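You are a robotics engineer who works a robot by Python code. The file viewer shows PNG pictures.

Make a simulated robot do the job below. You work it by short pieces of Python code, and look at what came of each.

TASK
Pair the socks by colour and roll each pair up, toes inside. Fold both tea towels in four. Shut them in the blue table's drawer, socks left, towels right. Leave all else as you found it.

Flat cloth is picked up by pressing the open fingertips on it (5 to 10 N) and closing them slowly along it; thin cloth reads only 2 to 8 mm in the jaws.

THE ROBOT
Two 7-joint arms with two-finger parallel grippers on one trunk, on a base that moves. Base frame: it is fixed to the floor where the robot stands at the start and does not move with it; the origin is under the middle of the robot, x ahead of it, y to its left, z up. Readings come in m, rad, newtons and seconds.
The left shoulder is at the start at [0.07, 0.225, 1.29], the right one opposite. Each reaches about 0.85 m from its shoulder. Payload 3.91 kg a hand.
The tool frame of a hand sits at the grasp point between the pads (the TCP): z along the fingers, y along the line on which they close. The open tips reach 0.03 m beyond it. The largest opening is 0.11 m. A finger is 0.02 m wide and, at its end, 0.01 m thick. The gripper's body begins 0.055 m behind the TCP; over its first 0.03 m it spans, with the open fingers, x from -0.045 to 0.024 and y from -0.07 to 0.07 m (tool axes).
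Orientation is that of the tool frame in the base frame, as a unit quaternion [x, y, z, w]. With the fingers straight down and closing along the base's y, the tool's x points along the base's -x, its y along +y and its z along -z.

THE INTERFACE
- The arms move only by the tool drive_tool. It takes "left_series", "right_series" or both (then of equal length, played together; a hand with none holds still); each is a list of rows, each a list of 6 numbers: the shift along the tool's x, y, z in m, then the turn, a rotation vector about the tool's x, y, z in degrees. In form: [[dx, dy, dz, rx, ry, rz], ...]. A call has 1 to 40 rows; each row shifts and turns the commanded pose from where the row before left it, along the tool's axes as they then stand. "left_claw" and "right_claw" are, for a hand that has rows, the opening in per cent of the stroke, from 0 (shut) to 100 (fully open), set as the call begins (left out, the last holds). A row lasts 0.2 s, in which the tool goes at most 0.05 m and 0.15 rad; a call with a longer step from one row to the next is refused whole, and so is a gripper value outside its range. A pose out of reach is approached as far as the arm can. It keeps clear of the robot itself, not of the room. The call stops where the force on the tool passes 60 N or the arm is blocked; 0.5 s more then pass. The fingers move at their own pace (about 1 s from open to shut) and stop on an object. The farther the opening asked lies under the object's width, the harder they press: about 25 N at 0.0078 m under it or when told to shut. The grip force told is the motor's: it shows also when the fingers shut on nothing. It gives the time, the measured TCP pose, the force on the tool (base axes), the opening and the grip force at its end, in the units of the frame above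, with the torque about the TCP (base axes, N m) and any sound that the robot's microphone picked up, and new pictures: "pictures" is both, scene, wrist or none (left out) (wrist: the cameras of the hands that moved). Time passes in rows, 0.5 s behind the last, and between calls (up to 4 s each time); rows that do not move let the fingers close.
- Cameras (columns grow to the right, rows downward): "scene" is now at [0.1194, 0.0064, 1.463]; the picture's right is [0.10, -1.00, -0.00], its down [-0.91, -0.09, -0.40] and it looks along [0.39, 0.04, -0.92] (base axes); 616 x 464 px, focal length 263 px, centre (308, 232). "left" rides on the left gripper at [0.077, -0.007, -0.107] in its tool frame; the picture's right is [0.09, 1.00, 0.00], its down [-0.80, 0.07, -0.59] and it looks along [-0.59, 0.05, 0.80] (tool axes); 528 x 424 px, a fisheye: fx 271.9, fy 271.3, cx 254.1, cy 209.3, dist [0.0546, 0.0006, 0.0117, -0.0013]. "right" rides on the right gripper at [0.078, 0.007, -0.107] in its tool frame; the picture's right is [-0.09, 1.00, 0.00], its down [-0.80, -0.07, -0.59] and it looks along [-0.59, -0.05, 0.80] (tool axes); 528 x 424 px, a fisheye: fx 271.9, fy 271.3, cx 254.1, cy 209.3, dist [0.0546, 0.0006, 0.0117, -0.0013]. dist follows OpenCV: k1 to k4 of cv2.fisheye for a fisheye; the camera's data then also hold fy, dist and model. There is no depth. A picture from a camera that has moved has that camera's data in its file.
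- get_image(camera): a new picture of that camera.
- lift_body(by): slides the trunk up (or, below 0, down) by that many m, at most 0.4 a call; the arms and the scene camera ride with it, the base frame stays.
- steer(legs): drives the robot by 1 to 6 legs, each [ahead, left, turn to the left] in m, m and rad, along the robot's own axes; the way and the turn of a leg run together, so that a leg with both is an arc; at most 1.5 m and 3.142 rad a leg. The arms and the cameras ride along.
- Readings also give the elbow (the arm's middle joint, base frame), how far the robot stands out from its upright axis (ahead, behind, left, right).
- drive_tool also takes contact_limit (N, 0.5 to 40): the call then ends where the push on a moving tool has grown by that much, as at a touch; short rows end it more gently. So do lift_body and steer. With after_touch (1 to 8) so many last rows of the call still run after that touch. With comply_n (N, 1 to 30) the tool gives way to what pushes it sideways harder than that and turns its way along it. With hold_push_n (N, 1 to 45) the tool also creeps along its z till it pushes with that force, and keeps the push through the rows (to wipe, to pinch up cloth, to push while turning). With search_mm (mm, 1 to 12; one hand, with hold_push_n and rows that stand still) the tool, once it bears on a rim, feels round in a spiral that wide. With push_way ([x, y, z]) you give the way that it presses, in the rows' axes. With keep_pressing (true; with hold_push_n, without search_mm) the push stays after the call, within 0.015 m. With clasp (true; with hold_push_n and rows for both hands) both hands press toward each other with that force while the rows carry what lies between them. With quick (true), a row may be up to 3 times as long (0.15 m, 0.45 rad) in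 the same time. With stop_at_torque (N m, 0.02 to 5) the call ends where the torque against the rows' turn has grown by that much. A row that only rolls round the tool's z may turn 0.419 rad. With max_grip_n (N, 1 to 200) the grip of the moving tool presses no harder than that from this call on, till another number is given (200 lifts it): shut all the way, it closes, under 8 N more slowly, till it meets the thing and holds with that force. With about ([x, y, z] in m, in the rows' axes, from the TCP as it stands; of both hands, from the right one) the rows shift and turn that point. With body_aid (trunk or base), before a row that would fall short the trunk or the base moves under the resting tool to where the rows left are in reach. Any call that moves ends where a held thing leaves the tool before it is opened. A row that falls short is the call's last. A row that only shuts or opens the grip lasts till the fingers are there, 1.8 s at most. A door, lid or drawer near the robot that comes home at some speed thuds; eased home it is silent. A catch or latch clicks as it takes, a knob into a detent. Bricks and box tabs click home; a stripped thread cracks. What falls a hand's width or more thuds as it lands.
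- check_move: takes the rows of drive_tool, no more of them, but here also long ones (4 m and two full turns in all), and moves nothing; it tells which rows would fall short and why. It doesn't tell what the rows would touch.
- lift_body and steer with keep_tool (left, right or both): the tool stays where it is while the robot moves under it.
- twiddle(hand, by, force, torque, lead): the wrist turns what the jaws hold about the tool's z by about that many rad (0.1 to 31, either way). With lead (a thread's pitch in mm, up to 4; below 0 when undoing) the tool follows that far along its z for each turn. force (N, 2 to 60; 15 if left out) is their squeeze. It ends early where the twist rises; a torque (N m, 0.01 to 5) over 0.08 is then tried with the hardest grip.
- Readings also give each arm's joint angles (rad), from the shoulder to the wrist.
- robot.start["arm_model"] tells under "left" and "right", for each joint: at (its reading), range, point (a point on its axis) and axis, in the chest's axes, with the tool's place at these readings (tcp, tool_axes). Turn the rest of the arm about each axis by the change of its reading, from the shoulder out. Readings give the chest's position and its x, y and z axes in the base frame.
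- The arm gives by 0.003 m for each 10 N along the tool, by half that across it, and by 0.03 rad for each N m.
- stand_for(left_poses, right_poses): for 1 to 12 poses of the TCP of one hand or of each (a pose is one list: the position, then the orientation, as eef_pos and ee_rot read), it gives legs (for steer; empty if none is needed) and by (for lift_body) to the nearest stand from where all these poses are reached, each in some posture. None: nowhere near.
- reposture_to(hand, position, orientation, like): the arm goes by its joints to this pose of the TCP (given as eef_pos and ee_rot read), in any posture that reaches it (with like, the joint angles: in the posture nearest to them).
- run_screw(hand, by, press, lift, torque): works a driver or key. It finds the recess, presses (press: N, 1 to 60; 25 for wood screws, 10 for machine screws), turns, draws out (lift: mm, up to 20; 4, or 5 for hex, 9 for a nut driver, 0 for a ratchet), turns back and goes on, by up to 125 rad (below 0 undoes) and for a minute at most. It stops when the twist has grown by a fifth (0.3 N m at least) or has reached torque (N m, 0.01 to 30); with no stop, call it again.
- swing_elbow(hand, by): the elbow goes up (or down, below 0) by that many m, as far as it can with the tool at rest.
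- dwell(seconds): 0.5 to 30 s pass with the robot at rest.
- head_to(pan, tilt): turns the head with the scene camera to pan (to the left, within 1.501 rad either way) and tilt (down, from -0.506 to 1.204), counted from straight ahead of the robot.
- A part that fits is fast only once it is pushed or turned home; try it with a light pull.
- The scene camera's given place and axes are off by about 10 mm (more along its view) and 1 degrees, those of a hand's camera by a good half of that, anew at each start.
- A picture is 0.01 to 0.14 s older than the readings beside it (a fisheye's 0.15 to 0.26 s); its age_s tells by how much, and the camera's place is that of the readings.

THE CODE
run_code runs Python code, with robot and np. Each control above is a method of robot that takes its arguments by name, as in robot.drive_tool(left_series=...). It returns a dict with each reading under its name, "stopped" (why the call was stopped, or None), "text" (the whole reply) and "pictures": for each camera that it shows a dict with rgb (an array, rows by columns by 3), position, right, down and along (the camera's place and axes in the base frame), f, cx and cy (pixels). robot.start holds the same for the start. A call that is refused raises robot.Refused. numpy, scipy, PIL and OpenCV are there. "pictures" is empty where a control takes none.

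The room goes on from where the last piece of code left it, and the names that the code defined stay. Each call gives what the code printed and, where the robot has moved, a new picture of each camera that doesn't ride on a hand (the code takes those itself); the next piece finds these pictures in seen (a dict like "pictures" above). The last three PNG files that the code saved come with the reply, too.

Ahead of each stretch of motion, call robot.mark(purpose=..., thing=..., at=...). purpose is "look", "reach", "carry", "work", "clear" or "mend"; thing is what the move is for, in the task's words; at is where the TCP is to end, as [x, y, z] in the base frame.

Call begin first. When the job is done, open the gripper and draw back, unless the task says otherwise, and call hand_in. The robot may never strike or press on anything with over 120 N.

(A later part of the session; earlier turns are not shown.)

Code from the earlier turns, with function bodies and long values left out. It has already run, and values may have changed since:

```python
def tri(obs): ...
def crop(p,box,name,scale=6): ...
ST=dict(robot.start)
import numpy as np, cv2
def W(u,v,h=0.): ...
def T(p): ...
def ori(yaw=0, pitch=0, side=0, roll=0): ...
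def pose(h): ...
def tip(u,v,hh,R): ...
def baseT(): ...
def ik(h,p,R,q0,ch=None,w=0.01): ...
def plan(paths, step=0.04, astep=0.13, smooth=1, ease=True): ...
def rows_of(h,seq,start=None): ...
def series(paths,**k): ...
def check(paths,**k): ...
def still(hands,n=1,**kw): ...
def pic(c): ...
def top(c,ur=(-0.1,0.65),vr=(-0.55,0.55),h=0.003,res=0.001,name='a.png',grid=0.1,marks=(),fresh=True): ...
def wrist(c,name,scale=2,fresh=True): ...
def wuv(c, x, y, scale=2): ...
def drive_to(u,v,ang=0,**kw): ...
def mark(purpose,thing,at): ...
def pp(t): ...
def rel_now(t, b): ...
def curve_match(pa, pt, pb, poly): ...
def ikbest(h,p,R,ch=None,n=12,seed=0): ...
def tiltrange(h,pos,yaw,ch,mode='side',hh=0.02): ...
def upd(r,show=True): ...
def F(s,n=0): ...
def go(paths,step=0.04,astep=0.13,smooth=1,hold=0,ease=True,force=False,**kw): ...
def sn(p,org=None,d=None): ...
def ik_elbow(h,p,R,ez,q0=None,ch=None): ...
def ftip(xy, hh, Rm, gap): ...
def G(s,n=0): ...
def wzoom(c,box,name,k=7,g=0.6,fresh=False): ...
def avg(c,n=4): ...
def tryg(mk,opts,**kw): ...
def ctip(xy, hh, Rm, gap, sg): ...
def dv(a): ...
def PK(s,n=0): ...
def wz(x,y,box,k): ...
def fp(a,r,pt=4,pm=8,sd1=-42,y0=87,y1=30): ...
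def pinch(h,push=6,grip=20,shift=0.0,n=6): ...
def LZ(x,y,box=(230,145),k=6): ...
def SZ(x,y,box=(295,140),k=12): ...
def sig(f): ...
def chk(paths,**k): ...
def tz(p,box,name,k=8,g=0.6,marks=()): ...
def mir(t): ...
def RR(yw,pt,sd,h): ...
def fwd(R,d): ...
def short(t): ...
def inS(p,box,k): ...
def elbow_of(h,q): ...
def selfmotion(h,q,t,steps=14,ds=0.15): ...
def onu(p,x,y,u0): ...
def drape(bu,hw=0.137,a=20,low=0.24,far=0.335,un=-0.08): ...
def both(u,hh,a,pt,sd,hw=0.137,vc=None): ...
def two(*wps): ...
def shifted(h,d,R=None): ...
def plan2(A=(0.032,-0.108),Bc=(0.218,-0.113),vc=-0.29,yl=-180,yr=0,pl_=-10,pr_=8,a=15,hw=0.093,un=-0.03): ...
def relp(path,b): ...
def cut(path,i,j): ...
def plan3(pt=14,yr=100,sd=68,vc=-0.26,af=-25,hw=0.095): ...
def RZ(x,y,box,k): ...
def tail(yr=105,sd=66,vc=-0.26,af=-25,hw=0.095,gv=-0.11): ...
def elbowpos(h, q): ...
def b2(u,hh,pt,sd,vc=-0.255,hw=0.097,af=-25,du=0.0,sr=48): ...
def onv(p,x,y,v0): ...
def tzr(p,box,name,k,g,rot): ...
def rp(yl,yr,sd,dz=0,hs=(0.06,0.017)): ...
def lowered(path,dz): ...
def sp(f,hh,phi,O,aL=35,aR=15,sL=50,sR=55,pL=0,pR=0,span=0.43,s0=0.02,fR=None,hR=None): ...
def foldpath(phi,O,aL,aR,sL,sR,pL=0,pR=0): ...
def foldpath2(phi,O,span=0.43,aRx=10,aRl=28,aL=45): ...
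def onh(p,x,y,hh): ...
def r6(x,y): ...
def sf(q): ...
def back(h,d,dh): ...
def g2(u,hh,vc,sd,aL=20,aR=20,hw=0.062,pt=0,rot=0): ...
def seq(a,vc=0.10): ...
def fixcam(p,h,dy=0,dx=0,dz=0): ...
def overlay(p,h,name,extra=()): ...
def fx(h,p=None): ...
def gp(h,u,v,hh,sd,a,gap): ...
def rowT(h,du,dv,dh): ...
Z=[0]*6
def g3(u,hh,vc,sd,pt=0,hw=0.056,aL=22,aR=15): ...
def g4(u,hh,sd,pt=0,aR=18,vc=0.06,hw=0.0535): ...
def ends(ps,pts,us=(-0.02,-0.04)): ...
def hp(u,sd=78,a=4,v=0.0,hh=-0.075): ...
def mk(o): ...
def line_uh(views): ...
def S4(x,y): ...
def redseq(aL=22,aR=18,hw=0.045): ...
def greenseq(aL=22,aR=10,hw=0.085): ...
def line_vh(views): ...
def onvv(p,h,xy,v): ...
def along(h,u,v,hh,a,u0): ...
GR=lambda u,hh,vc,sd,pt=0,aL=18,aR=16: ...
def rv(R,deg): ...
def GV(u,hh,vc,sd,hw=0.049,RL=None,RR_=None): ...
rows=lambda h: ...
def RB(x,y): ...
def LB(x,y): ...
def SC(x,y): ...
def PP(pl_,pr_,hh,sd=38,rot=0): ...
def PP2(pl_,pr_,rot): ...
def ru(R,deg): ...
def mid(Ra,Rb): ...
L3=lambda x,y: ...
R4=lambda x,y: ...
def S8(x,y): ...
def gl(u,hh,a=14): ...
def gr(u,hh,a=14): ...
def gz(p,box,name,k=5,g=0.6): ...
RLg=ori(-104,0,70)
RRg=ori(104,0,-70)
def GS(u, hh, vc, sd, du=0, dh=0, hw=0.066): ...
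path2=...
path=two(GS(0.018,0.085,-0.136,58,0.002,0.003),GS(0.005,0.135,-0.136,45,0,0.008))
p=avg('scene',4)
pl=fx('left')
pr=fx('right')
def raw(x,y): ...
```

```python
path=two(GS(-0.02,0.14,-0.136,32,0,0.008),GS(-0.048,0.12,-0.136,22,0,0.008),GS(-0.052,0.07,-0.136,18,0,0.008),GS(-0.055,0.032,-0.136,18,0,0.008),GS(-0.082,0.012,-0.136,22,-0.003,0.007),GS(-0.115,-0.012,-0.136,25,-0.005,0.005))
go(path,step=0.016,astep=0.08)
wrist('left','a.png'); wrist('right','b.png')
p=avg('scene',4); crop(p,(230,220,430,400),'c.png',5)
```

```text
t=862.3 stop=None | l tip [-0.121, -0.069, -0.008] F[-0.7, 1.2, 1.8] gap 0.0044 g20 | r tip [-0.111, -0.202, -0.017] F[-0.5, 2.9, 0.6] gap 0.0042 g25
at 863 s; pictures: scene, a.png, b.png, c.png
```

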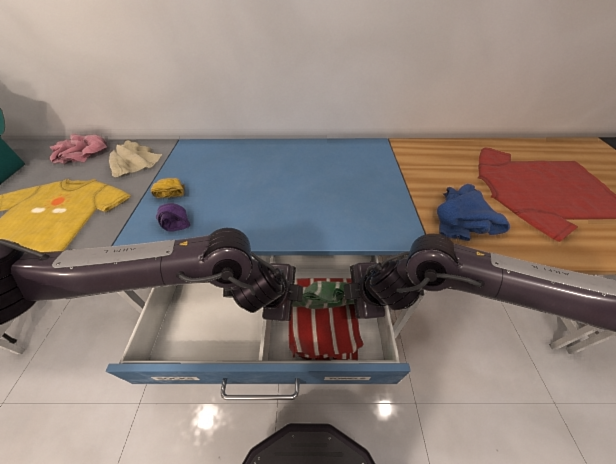

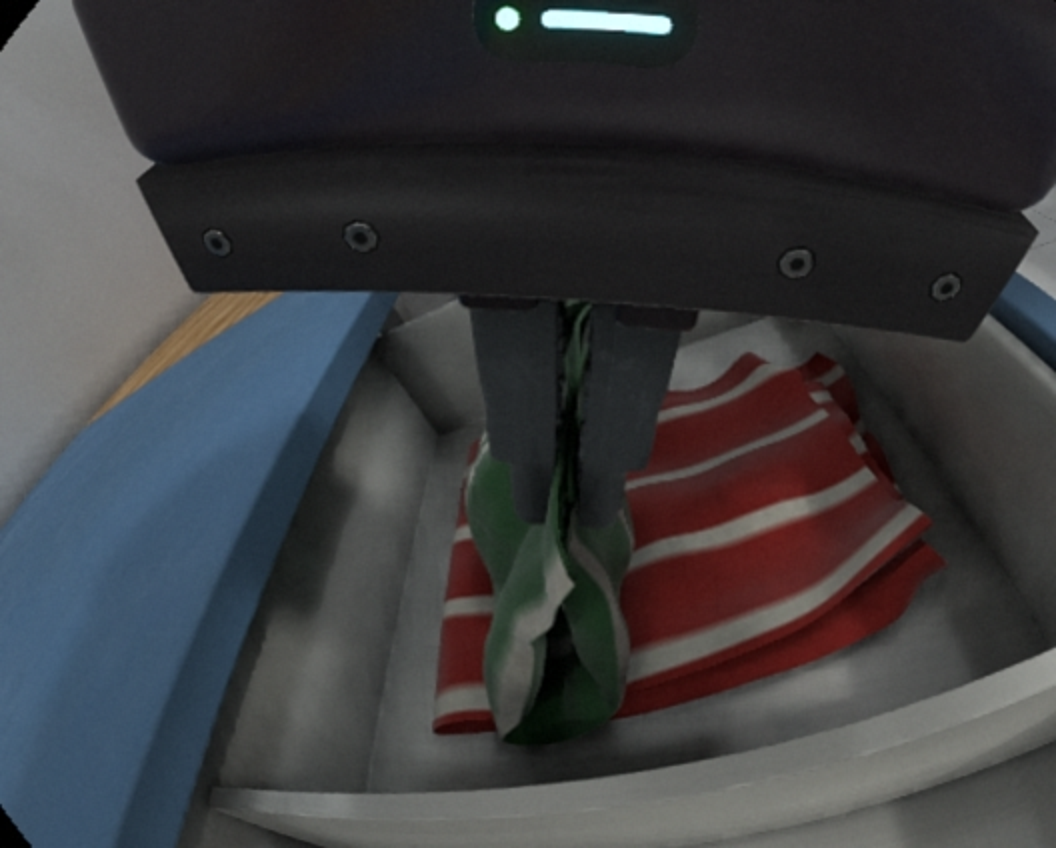

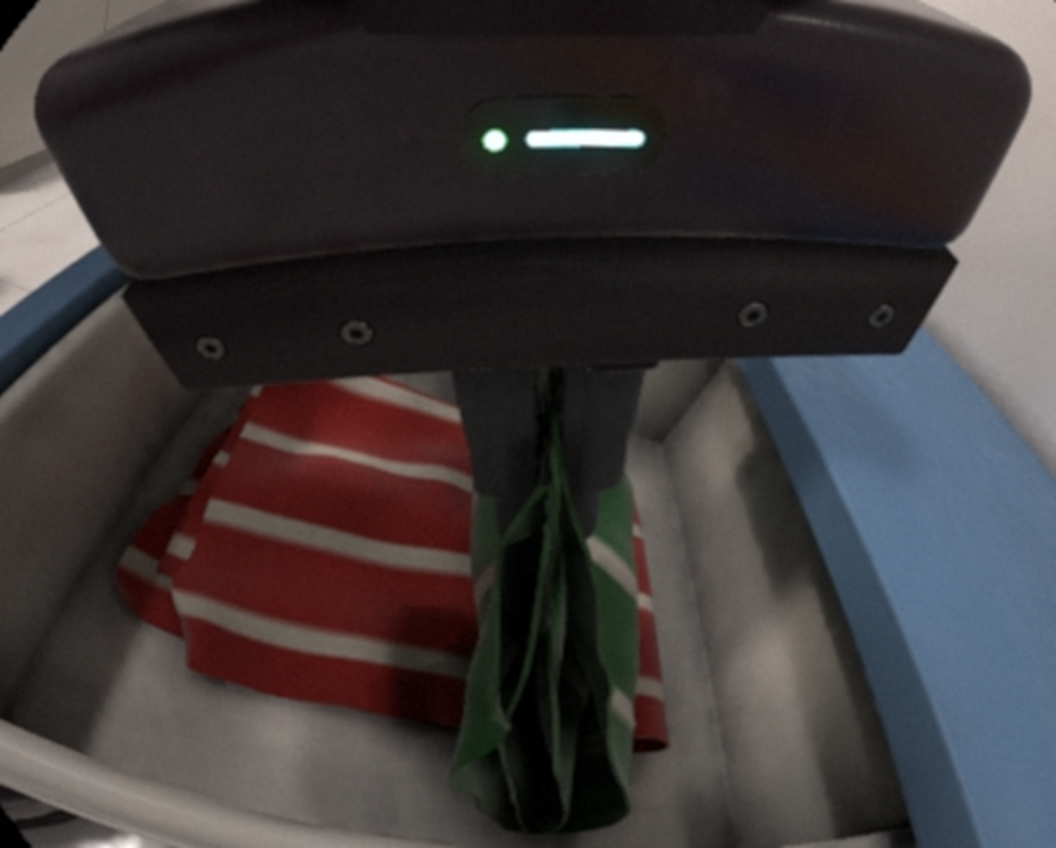

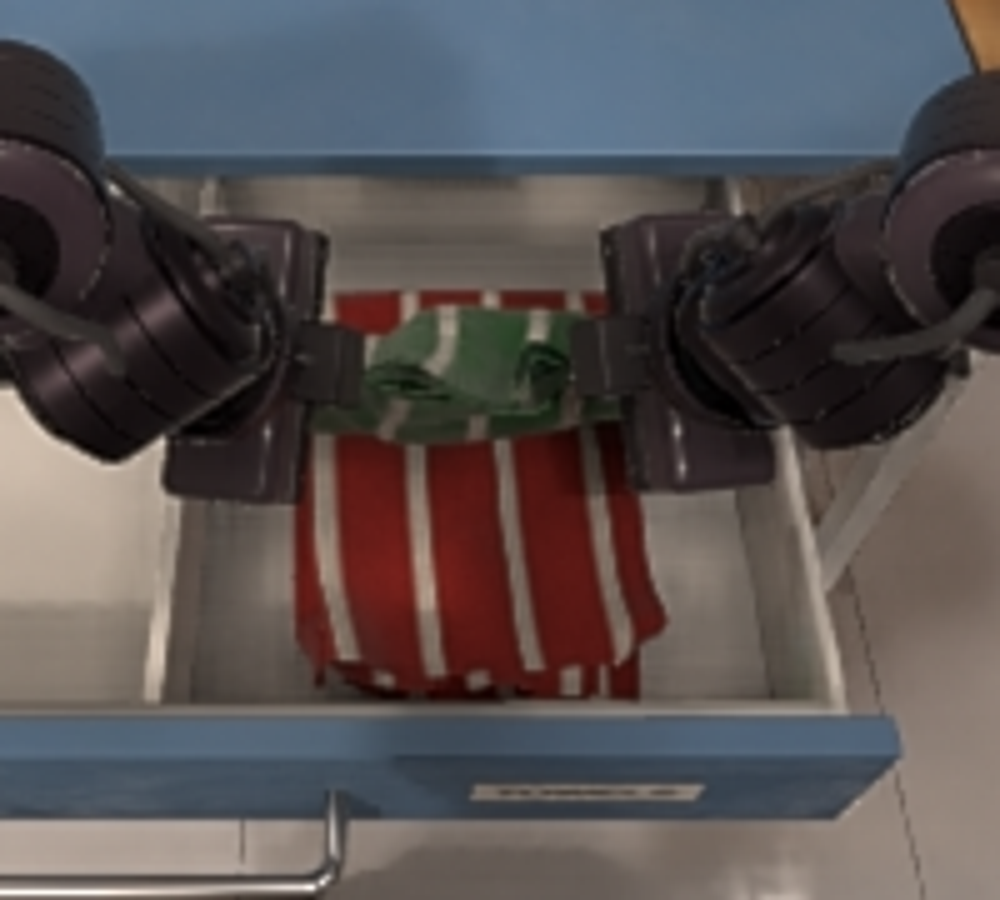

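```python
path=two(GS(-0.15,-0.036,-0.136,24,-0.006,0.002),GS(-0.18,-0.056,-0.136,20,-0.007,0.0))
go(path,step=0.012,astep=0.08)
wrist('left','a.png'); wrist('right','b.png')
p=avg('scene',4); crop(p,(230,220,430,400),'c.png',5)
```

```text
t=864.7 stop=None | l tip [-0.187, -0.07, -0.056] F[1.2, 2.5, 0.3] gap 0.0044 g20 | r tip [-0.172, -0.202, -0.056] F[0.3, 1.9, 2.2] gap 0.0042 g24
at 865 s; pictures: scene, a.png, b.png, c.png
```

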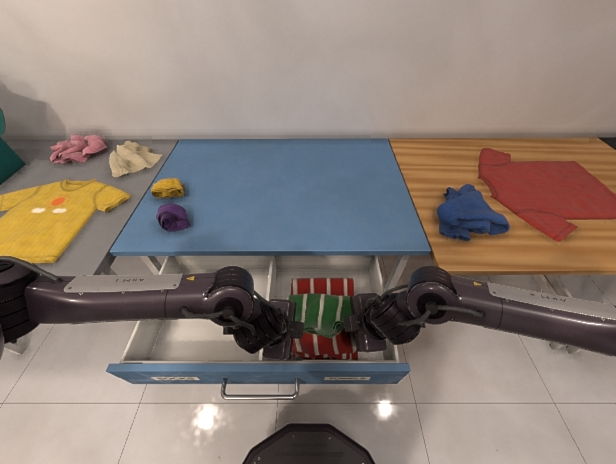

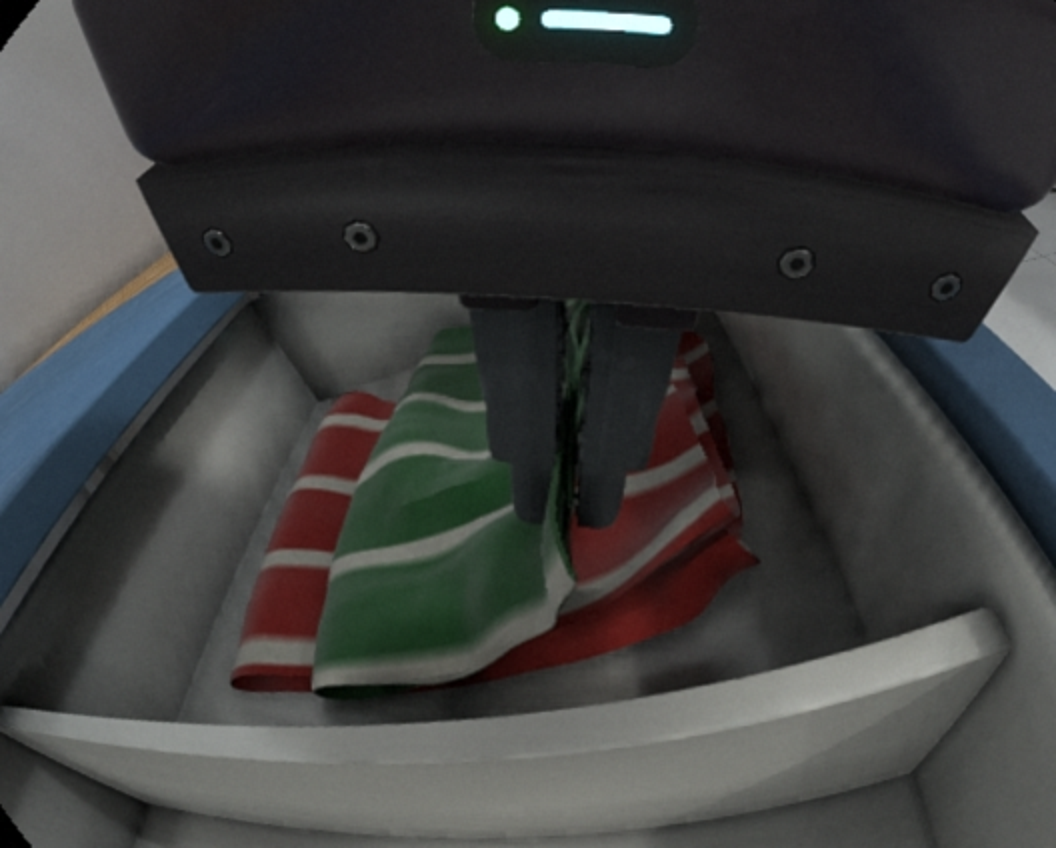

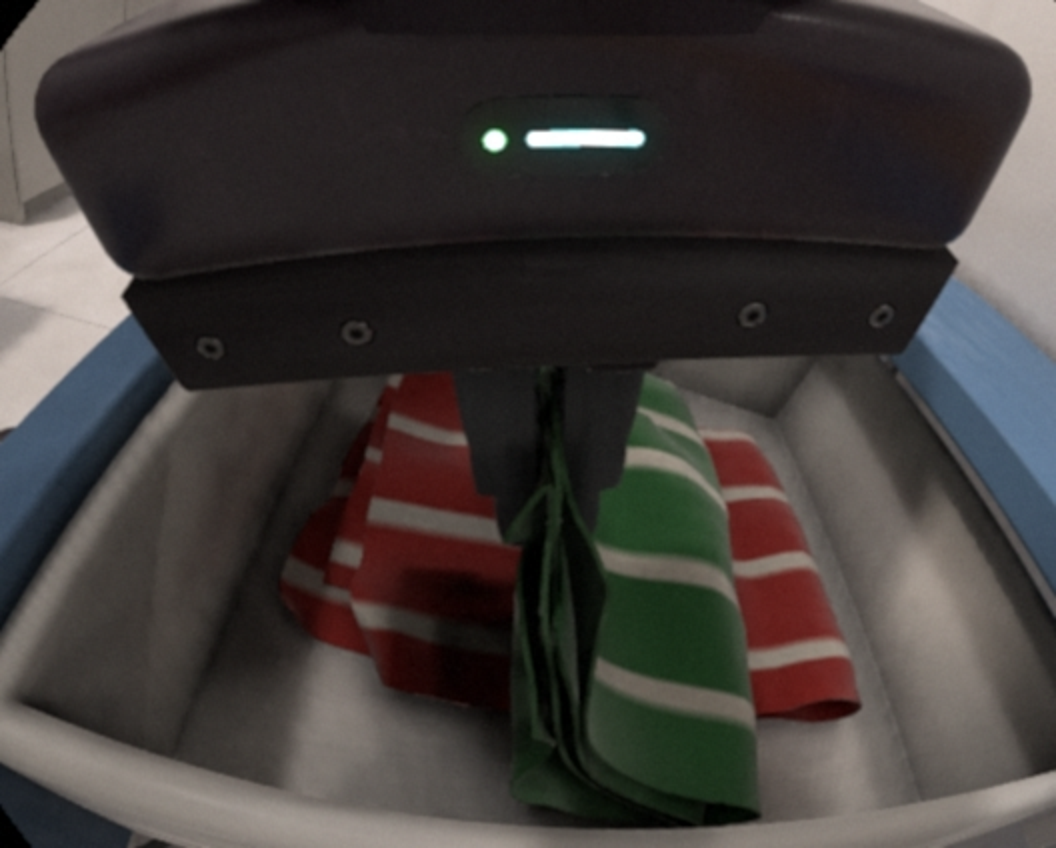

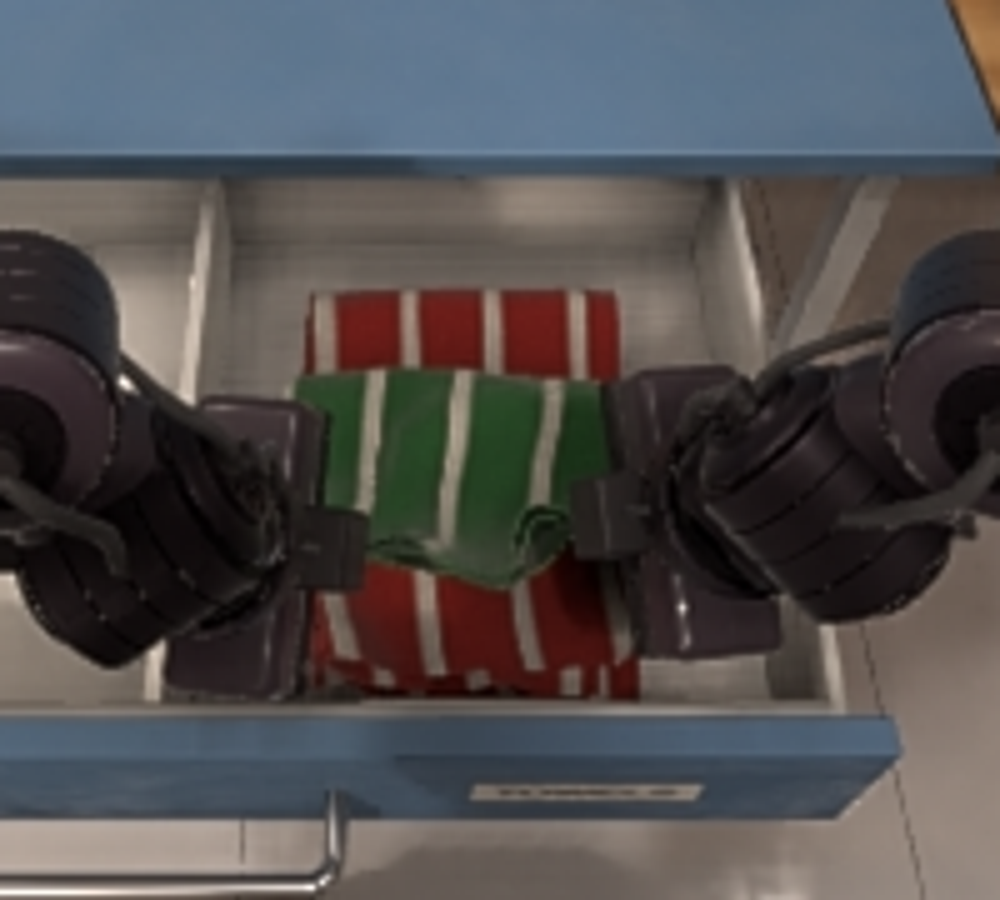

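```python
mark('clear','green tea towel',W(-0.23,-0.135,0.07))
L=[Z]*3+[rowT('left',-0.004,0.002,0.006)]*2+[rowT('left',-0.007,0.003,0.010)]*4+[rowT('left',-0.003,0.004,0.018)]*3
R_=[Z]*3+[rowT('right',-0.005,-0.002,0.006)]*2+[rowT('right',-0.009,-0.003,0.010)]*4+[rowT('right',-0.003,-0.004,0.018)]*3
c=robot.check_move(left_series=L,right_series=R_); print(c['text'][:300])
if 'every' in c['text']:
    r=robot.drive_tool(left_series=L,right_series=R_,left_claw=24,right_claw=26); upd(r)
wrist('left','a.png'); wrist('right','b.png')
p=avg('scene',4); crop(p,(230,220,430,400),'c.png',5)
```

```text
every row is in reach
t=868.2 stop=None | l tip [-0.232, -0.042, 0.051] F[-0.1, 2.7, 0.1] gap 0.0265 g0 | r tip [-0.227, -0.23, 0.05] F[-0.5, 2.4, 0.9] gap 0.0281 g0
at 868 s; pictures: scene, a.png, b.png, c.png
```

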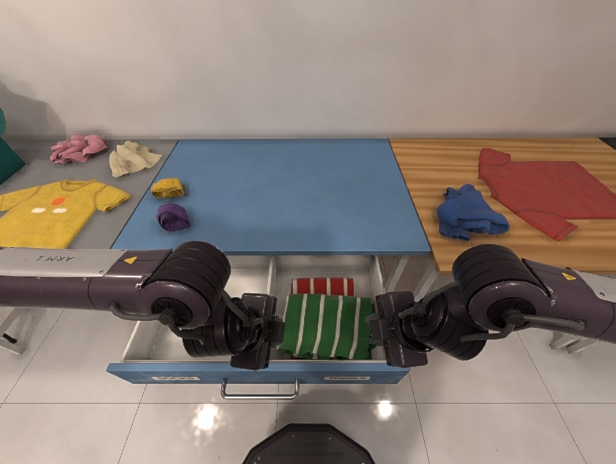

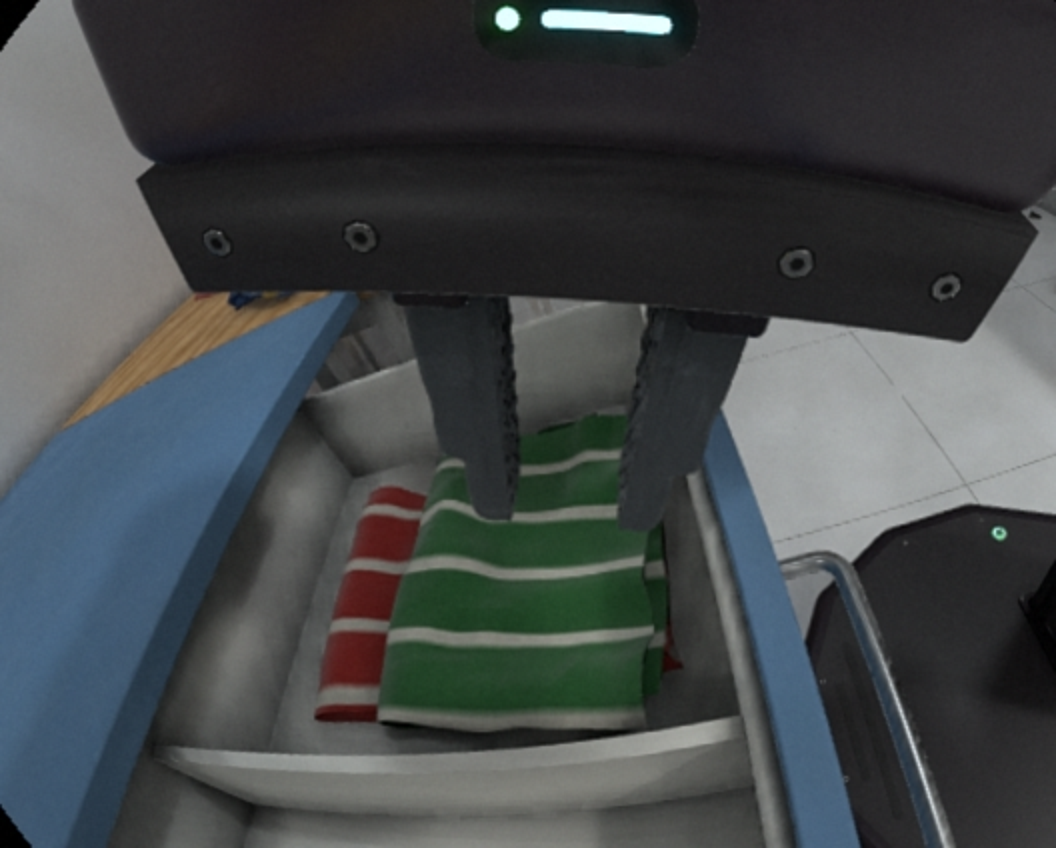

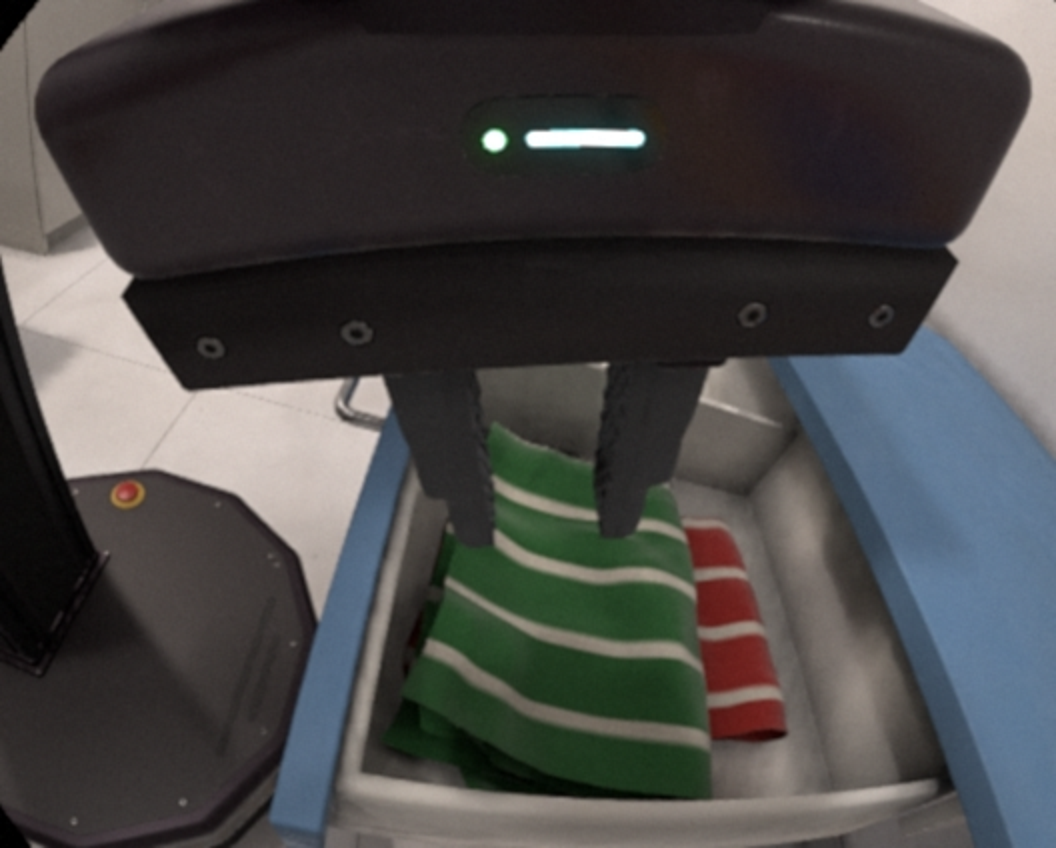

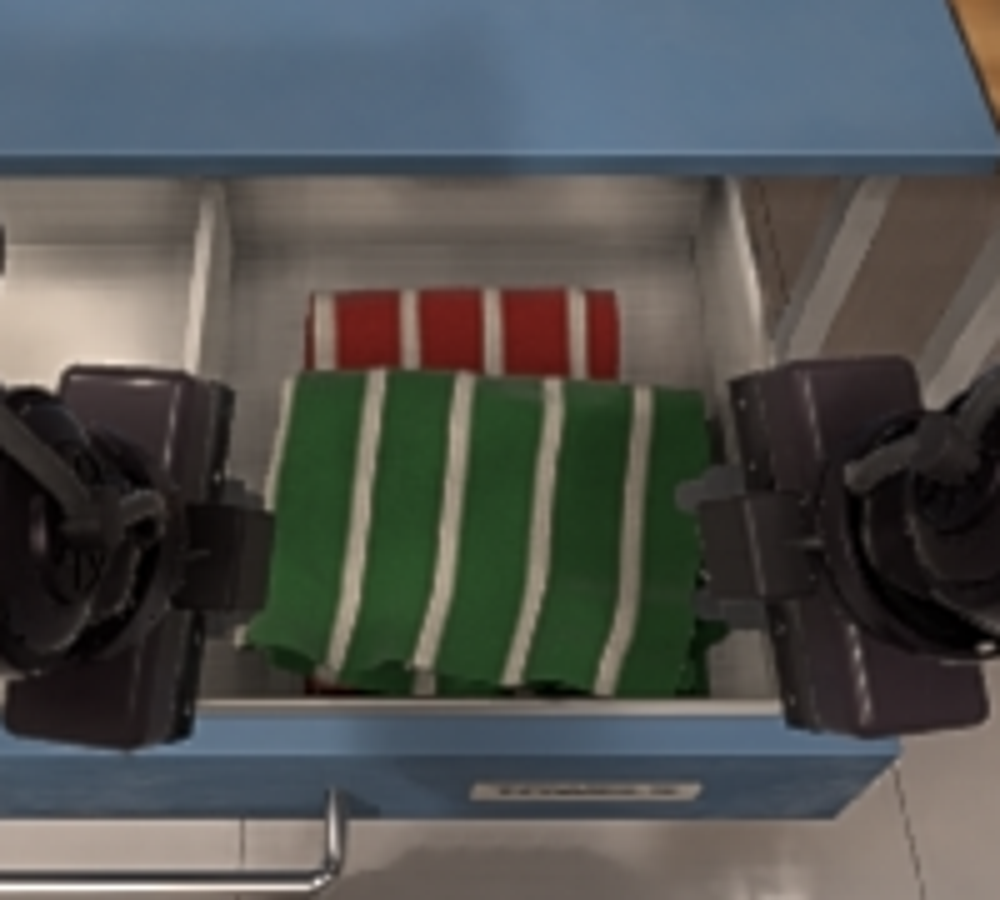

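```python
pl=fx('left',avg('left',4)); pr=fx('right',avg('right',4)); ps=avg('scene',4)
print(tri([(pl,*raw(645,728)),(pr,*raw(492,424))]))
print(tri([(pl,*raw(380,720)),(ps,230+287/5,220+380/5)]))
print(tri([(pr,*raw(710,795)),(ps,230+703/5,220+392/5)]))
print(tri([(pr,*raw(697,665)),(ps,230+553/5,220+382/5),(pl,*raw(425,520))]))
gz(pr,(170,195,410,415),'a.png',k=4); gz(pl,(150,190,390,400),'b.png',k=4)
```

```text
(array([ 0.2714, -0.0398,  0.6507]), [array([ 1.9, -0.2]), array([1.2, 0.2])])
(array([ 0.418 , -0.0074,  0.6417]), [array([-5.9,  1.4]), array([-0.9, -2.4])])
(array([ 0.4759, -0.238 ,  0.6725]), [array([2.2, 0.4]), array([ 0.2, -0.8])])
(array([ 0.467 , -0.1518,  0.6481]), [array([ 1.4, -1.7]), array([-1.6, -2. ]), array([-2.6,  1.7])])
at 868 s; pictures: a.png, b.png
```

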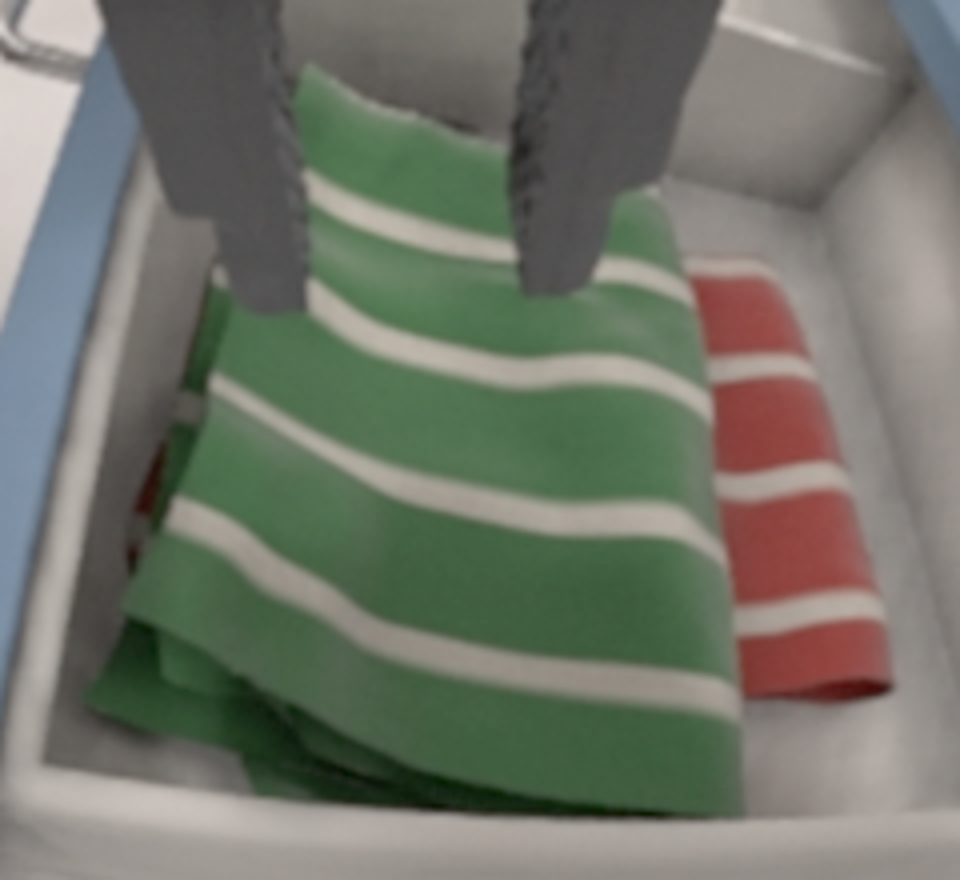

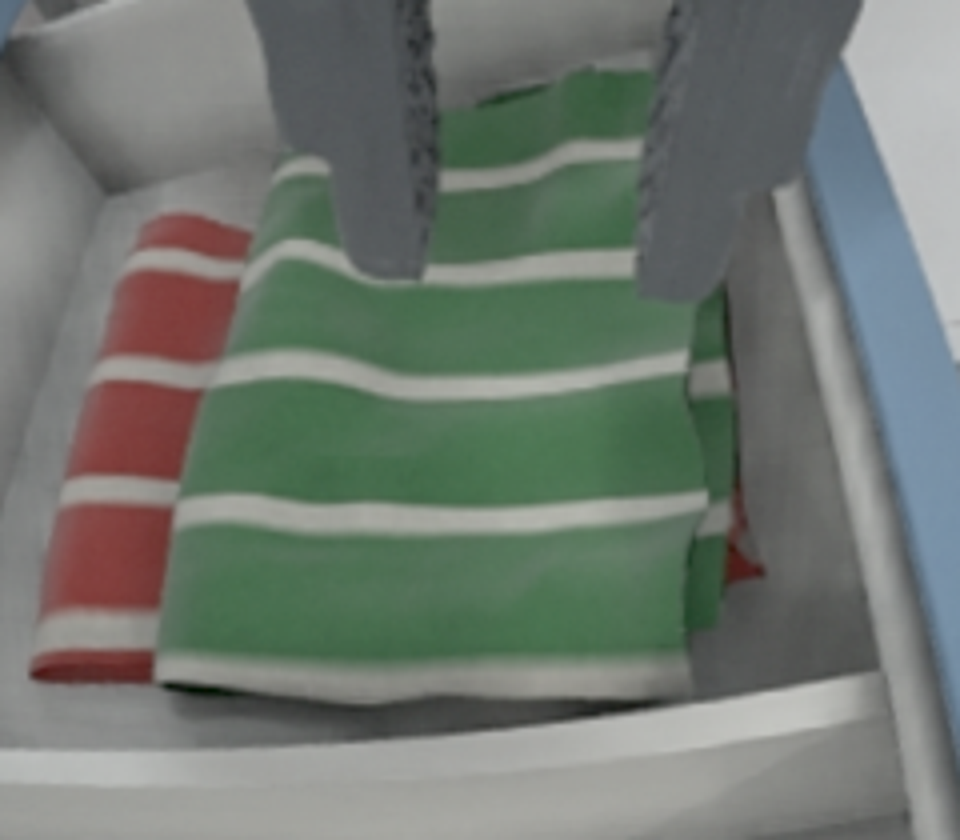

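```python
ps=avg('scene',6)
crop(ps,(135,165,215,245),'a.png',12)
top('scene',(0.0,0.36),(0.15,0.5),0.04,0.0004,'b.png',grid=0.05)
print(robot.start['arm_model']['left'].keys() if isinstance(robot.start['arm_model']['left'],dict) else type(robot.start['arm_model']['left']))
print(ST.keys())
print(ST.get('left_joint angles'),ST.get('right_joint angles'),T(ST['left_elbow']),T(ST['right_elbow']))
```

```text
dict_keys(['at', 'range', 'point', 'axis', 'slides', 'tcp', 'tool_axes'])
dict_keys(['stopped', 'text', 'time_s', 'left_eef_pos', 'left_ee_rot', 'left_force', 'left_wrist_torque', 'left_finger_gap', 'left_grasp_force', 'left_joint angles', 'left_elbow', 'right_eef_pos', 'right_ee_rot', 'right_force', 'right_wrist_torque', 'right_finger_gap', 'right_grasp_force', 'right_joint angles', 'right_elbow', 'trunk travel left (down, up)', 'robot x, y, heading', 'stands out', 'chest position', 'chest axes', 'head pan, tilt', 'pictures', 'arm_model', "left joints allow a turn about the tool's z of", "right joints allow a turn about the tool's z of", 'left_mean force', 'right_mean force', 'left hand out of reach, approached as far as the arm can', 'cut short', 'stopped in row 7 (right hand)', 'stopped in row 9 (right hand)', 'stopped in row 6 (left hand)'])
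[1.346, 0.749, -1.635, 2.384, -1.295, -0.614, 1.408] [1.143, 1.072, -1.433, 2.445, -1.22, -0.572, 1.08] [-0.283   0.3096  0.337 ] [-0.3651 -0.5837  0.326 ]
at 868 s; pictures: a.png, b.png
```

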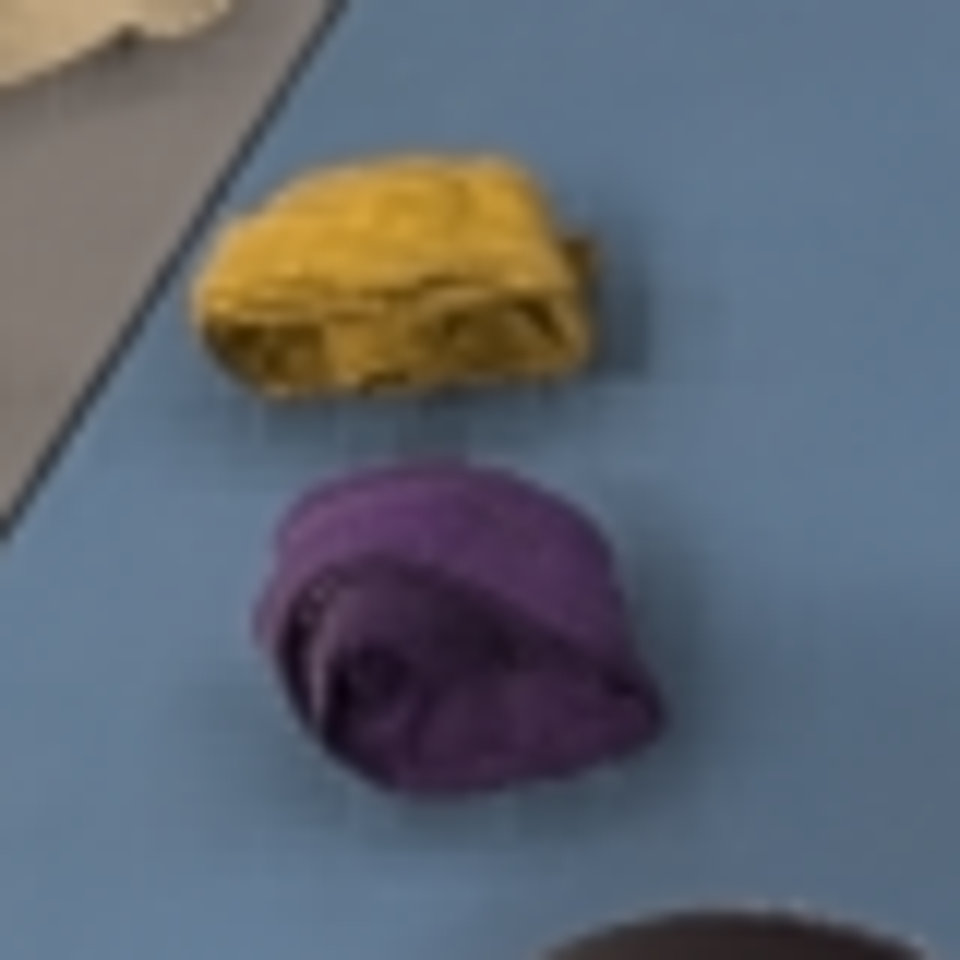

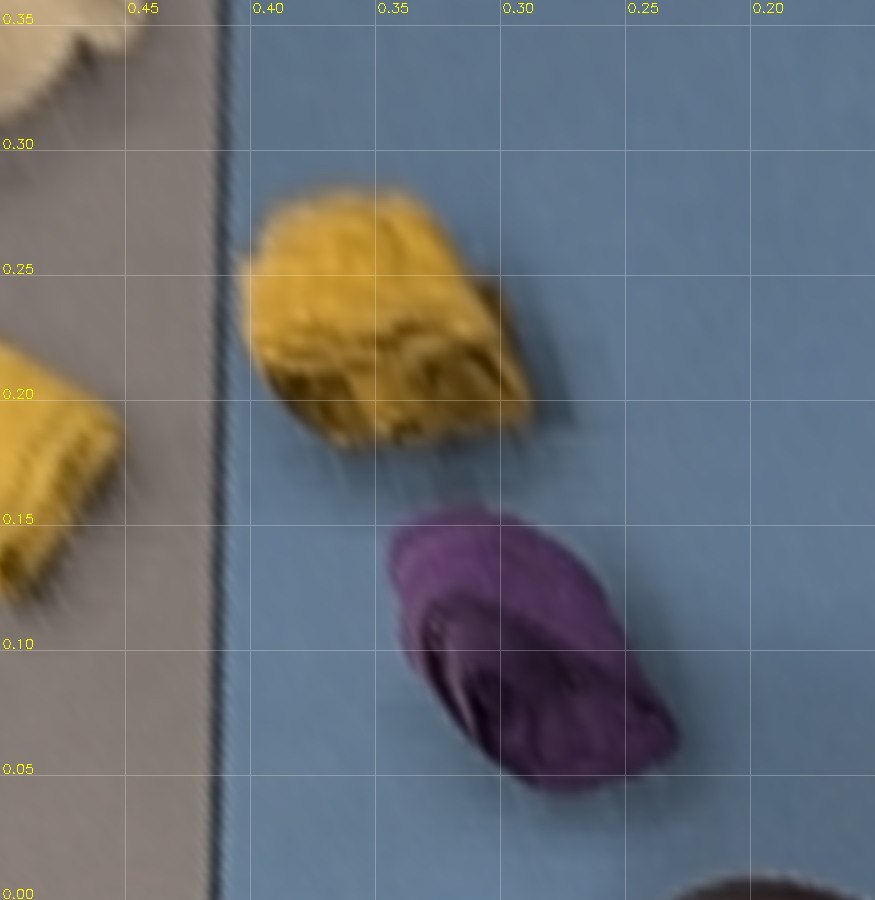

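```python
from scipy.spatial.transform import Rotation as Rot, Slerp
def inv_relp(P,b):
    # world pose of current relative pose P when base stands at b
    bu,bv,ba=baseT()
    p0=W(bu,bv,0); p1=W(b[0],b[1],0)
    Rz=Rot.from_euler('z',b[2]-ba,degrees=True).as_matrix()
    return (p1+Rz@(P[0]-p0),Rz@P[1])
def slerp(Ra,Rb,t): return Slerp([0,1],Rot.from_matrix([Ra,Rb]))([t]).as_matrix()[0]
def test(b,pt1=10,pt2=20):
    cur=inv_relp(pose('left'),b)
    Rg=ori(12,pt1,0)
    A=tip(0.09,0.285,0.13,Rg)
    m=((cur[0]+A[0])/2+np.array([0,0,0.03]),slerp(cur[1],Rg,0.5))
    seq=[m,A,tip(0.108,0.285,0.018,Rg),tip(0.08,0.27,0.12,Rg),tip(-0.15,0.10,0.05,ori(0,0,-30)),tip(-0.16,0.125,-0.085,ori(0,0,-45)),tip(-0.16,0.125,-0.11,ori(0,0,-12)),tip(-0.15,0.11,0.05,ori(0,0,-5)),tip(0.22,0.35,0.12,ori(10,pt2,0)),tip(0.25,0.35,0.018,ori(10,pt2,0)),tip(0.2,0.33,0.12,ori(10,pt2,0)),tip(-0.06,0.10,0.05,ori(0,10,-30)),tip(-0.06,0.125,-0.085,ori(0,10,-45)),tip(-0.06,0.125,-0.11,ori(0,10,-12)),tip(-0.08,0.11,0.05,ori(0,10,-5))]
    out=[]
    try:
        out.append(chk(relp({'left':seq[:8]},b),step=0.1,astep=0.3,ease=False)[:300])
        out.append(chk(relp({'left':seq},b),step=0.15,astep=0.5,ease=False)[:300])
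    except Exception as e: out.append(str(e)[:200])
    return out
for b in [(-0.58,0.2,-30),(-0.55,0.15,-30),(-0.52,0.10,-20),(-0.52,0.1,0),(-0.54,0.08,-15)]:
    print(b,T(inv_relp(pose('left'),b)[0]),test(b))
```

```text
(-0.58, 0.2, -30) [-0.2513  0.0923  0.0781] ['left hand would fall short: row 19 (row 19: joint 5, 7 at its end (1 is at the shoulder); short by 0.078 m and 0.07 rad; another posture of the arm reaches the last pose; with body_aid the robot looks for a place from which the rows are in reach)', 'left hand would fall short: row 12, 13, 22 (row 12: joint 5, 7 at its end (1 is at the shoulder); short by 0.048 m and 0.052 rad; another posture of the arm reaches the last pose; with body_aid the robot looks for a place from which the rows are in reach)']
(-0.55, 0.15, -30) [-0.2213  0.0423  0.0781] ['left hand would fall short: row 19 (row 19: joint 5, 7 at its end (1 is at the shoulder); short by 0.079 m and 0.07 rad; another posture of the arm reaches the last pose; with body_aid the robot looks for a place from which the rows are in reach)', 'left hand would fall short: row 12, 13, 22 (row 12: joint 5, 7 at its end (1 is at the shoulder); short by 0.048 m and 0.052 rad; another posture of the arm reaches the last pose; with body_aid the robot looks for a place from which the rows are in reach)']
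(-0.52, 0.1, -20) [-0.1776  0.051   0.0781] ['left hand would fall short: row 18 (row 18: joint 5, 7 at its end (1 is at the shoulder); short by 0.068 m and 0.052 rad; another posture of the arm reaches the last pose; with body_aid the robot looks for a place from which the rows are in reach)', 'left hand would fall short: row 11, 21 (row 11: joint 5, 7 at its end (1 is at the shoulder); short by 0.019 m and 0.017 rad; another posture of the arm reaches the last pose; with body_aid the robot looks for a place from which the rows are in reach)']
(-0.52, 0.1, 0) [-0.1815  0.171   0.0781] ['left hand would fall short: row 17 (row 17: joint 5, 7 at its end (1 is at the shoulder); short by 0.027 m and 0.017 rad; another posture of the arm reaches the last pose; with body_aid the robot looks for a place from which the rows are in reach)', 'every row is in reach']
(-0.54, 0.08, -15) [-0.1947  0.061   0.0781] ['left hand would fall short: row 18 (row 18: joint 5, 7 at its end (1 is at the shoulder); short by 0.035 m and 0.035 rad; another posture of the arm reaches the last pose; with body_aid the robot looks for a place from which the rows are in reach)', 'every row is in reach']
at 868 s; pictures: scene
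```

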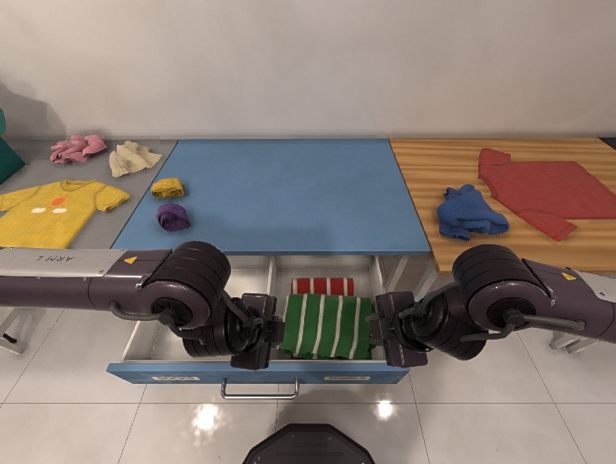

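```python
pr=fx('right')
for hh in (-0.6,-0.55,-0.5,-0.45):
    print(hh,'front',onh(pr,*raw(318,650),hh),'col',onh(pr,*raw(107,555),hh),onh(pr,*raw(42,672),hh))
print(np.round(robot.start['arm_model']['left']['range'],2))
def test2(b,yaw,pt,u):
    cur=inv_relp(pose('left'),b)
    Rg=ori(12,10,0)
    A=tip(0.09,0.285,0.13,Rg)
    m=((cur[0]+A[0])/2+np.array([0,0,0.03]),slerp(cur[1],Rg,0.5))
    seq=[m,A,tip(0.108,0.285,0.018,Rg),tip(0.08,0.27,0.12,Rg),tip(u,0.09,0.05,ori(yaw,pt,-30)),tip(u,0.09,-0.04,ori(yaw,pt,-45)),tip(u,0.125,-0.085,ori(yaw,pt,-45)),tip(u,0.125,-0.11,ori(yaw,pt,-12)),tip(u,0.11,0.05,ori(yaw,pt,-5))]
    try: return chk(relp({'left':seq},b),step=0.06,astep=0.2,ease=False)[:130]
    except Exception as e: return str(e)[:100]
for b in [(-0.54,0.10,-15),(-0.53,0.12,0)]:
    for yaw,pt,u in [(0,0,-0.16),(0,10,-0.15),(-15,5,-0.15),(15,5,-0.15),(0,10,-0.06),(0,-10,-0.16)]:
        print(b,yaw,pt,u,test2(b,yaw,pt,u))
```

```text
-0.6 front [-0.3421 -0.0066 -0.6   ] col [-0.7027  0.0449 -0.6   ] [-0.7047 -0.1569 -0.6   ]
-0.55 front [-0.3371 -0.028  -0.55  ] col [-0.6741  0.0201 -0.55  ] [-0.6759 -0.1685 -0.55  ]
-0.5 front [-0.3322 -0.0494 -0.5   ] col [-0.6455 -0.0047 -0.5   ] [-0.6472 -0.1801 -0.5   ]
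-0.45 front [-0.3272 -0.0709 -0.45  ] col [-0.6169 -0.0295 -0.45  ] [-0.6185 -0.1916 -0.45  ]
[[-1.15  2.97]
 [-0.4   2.57]
 [-2.57  2.57]
 [ 0.03  2.51]
 [-1.47  1.47]
 [-2.01  2.01]
 [-3.    3.  ]]
(-0.54, 0.1, -15) 0 0 -0.16 left hand would fall short: row 28 (row 28: joint 5, 7 at its end (1 is at the shoulder); short by 0.055 m and 0.035 rad; another 
(-0.54, 0.1, -15) 0 10 -0.15 left hand would fall short: row 28 (row 28: joint 5, 7 at its end (1 is at the shoulder); short by 0.06 m and 0.052 rad; another p
(-0.54, 0.1, -15) -15 5 -0.15 every row is in reach
(-0.54, 0.1, -15) 15 5 -0.15 left hand would fall short: row 27, 28 (row 27: joint 5, 7 at its end (1 is at the shoulder); short by 0.048 m and 0.035 rad; anot
(-0.54, 0.1, -15) 0 10 -0.06 every row is in reach
(-0.54, 0.1, -15) 0 -10 -0.16 left hand would fall short: row 28 (row 28: joint 5, 7 at its end (1 is at the shoulder); short by 0.029 m and 0.017 rad; another 
(-0.53, 0.12, 0) 0 0 -0.16 left hand would fall short: row 27 (row 27: joint 5, 7 at its end (1 is at the shoulder); short by 0.035 m and 0.017 rad; another 
(-0.53, 0.12, 0) 0 10 -0.15 left hand would fall short: row 27 (row 27: joint 5, 7 at its end (1 is at the shoulder); short by 0.047 m and 0.035 rad; another 
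(-0.53, 0.12, 0) -15 5 -0.15 every row is in reach
(-0.53, 0.12, 0) 15 5 -0.15 left hand would fall short: row 26, 27 (row 26: joint 5, 7 at its end (1 is at the shoulder); short by 0.043 m and 0.035 rad; anot
(-0.53, 0.12, 0) 0 10 -0.06 every row is in reach
(-0.53, 0.12, 0) 0 -10 -0.16 every row is in reach
at 868 s; pictures: scene
```

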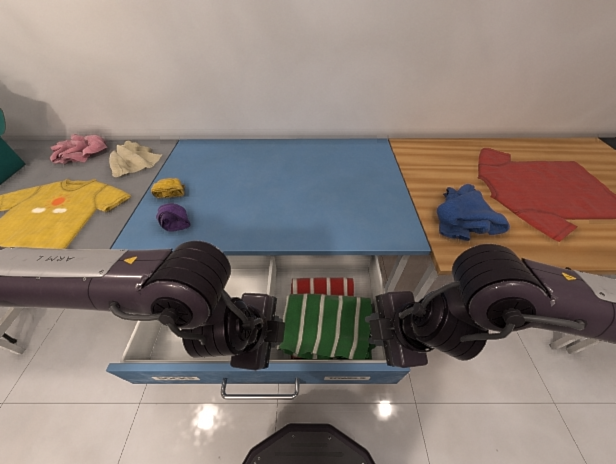

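```python
def land(u,yaw,pt):
    return [tip(u,0.09,0.05,ori(yaw,pt,-30)),tip(u,0.09,-0.04,ori(yaw,pt,-45)),tip(u,0.125,-0.085,ori(yaw,pt,-45)),tip(u,0.125,-0.11,ori(yaw,pt,-12)),tip(u,0.11,0.05,ori(yaw,pt,-5))]
def test3(b,lp,ly,pt2=18):
    cur=inv_relp(pose('left'),b)
    Rg=ori(12,10,0); Ry=ori(8,pt2,0)
    A=tip(0.09,0.285,0.13,Rg)
    m=((cur[0]+A[0])/2+np.array([0,0,0.03]),slerp(cur[1],Rg,0.5))
    o=[]
    for seq in ([m,A,tip(0.108,0.285,0.018,Rg),tip(0.08,0.27,0.12,Rg)]+land(*lp),[m,A,tip(0.24,0.35,0.11,Ry),tip(0.255,0.35,0.016,Ry),tip(0.2,0.33,0.12,Ry)]+land(*ly)):
        try: o.append(chk(relp({'left':seq},b),step=0.06,astep=0.2,ease=False)[:110])
        except Exception as e: o.append(str(e)[:100])
    return o
for b in [(-0.52,0.11,-8),(-0.51,0.12,0),(-0.50,0.12,0),(-0.52,0.14,-8)]:
    for lp,ly in [((-0.16,-12,0),(-0.06,-5,10)),((-0.06,-5,10),(-0.16,-12,5))]:
        print(b,lp,ly,test3(b,lp,ly))
```

```text
(-0.52, 0.11, -8) (-0.16, -12, 0) (-0.06, -5, 10) ['every row is in reach', 'every row is in reach']
(-0.52, 0.11, -8) (-0.06, -5, 10) (-0.16, -12, 5) ['every row is in reach', 'left hand would fall short: row 32 (row 32: joint 5, 7 at its end (1 is at the shoulder); short by 0.008 m and']
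(-0.51, 0.12, 0) (-0.16, -12, 0) (-0.06, -5, 10) ['every row is in reach', 'every row is in reach']
(-0.51, 0.12, 0) (-0.06, -5, 10) (-0.16, -12, 5) ['every row is in reach', 'every row is in reach']
(-0.5, 0.12, 0) (-0.16, -12, 0) (-0.06, -5, 10) ['every row is in reach', 'every row is in reach']
(-0.5, 0.12, 0) (-0.06, -5, 10) (-0.16, -12, 5) ['every row is in reach', 'left hand would fall short: row 31 (row 31: joint 5, 7 at its end (1 is at the shoulder); short by 0.005 m and']
(-0.52, 0.14, -8) (-0.16, -12, 0) (-0.06, -5, 10) ['left hand would fall short: row 27 (row 27: joint 5, 7 at its end (1 is at the shoulder); short by 0.006 m and', 'every row is in reach']
(-0.52, 0.14, -8) (-0.06, -5, 10) (-0.16, -12, 5) ['every row is in reach', 'left hand would fall short: row 32 (row 32: joint 5, 7 at its end (1 is at the shoulder); short by 0.02 m and ']
at 868 s; pictures: scene
```

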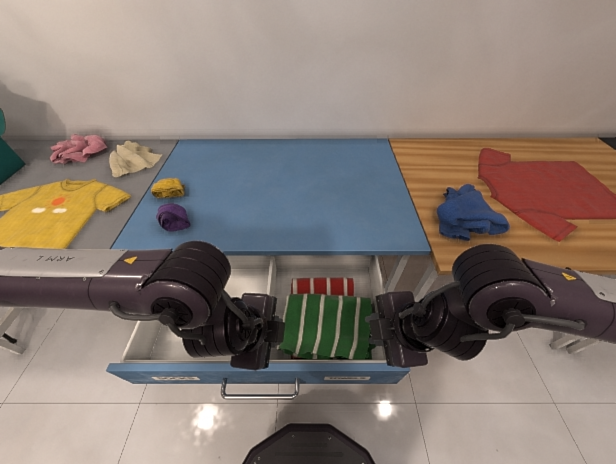

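```python
mark('reach','purple socks',W(0.108,0.285,0.048))
drive_to(-0.51,0.12,0)
print(baseT())
ps=avg('scene',6)
top('scene',(0.0,0.36),(0.15,0.5),0.04,0.0004,'b.png',grid=0.05)
```

```text
t=870.5 stop=None | l tip [-0.162, 0.183, 0.05] F[-0.5, 3.7, 0.8] gap 0.0265 g0 | r tip [-0.157, -0.005, 0.05] F[-0.3, 2.2, 0.7] gap 0.0281 g0
base [-0.5156  0.1176  0.214 ]
[-0.5156  0.1176  0.214 ]
at 870 s; pictures: scene, b.png
```

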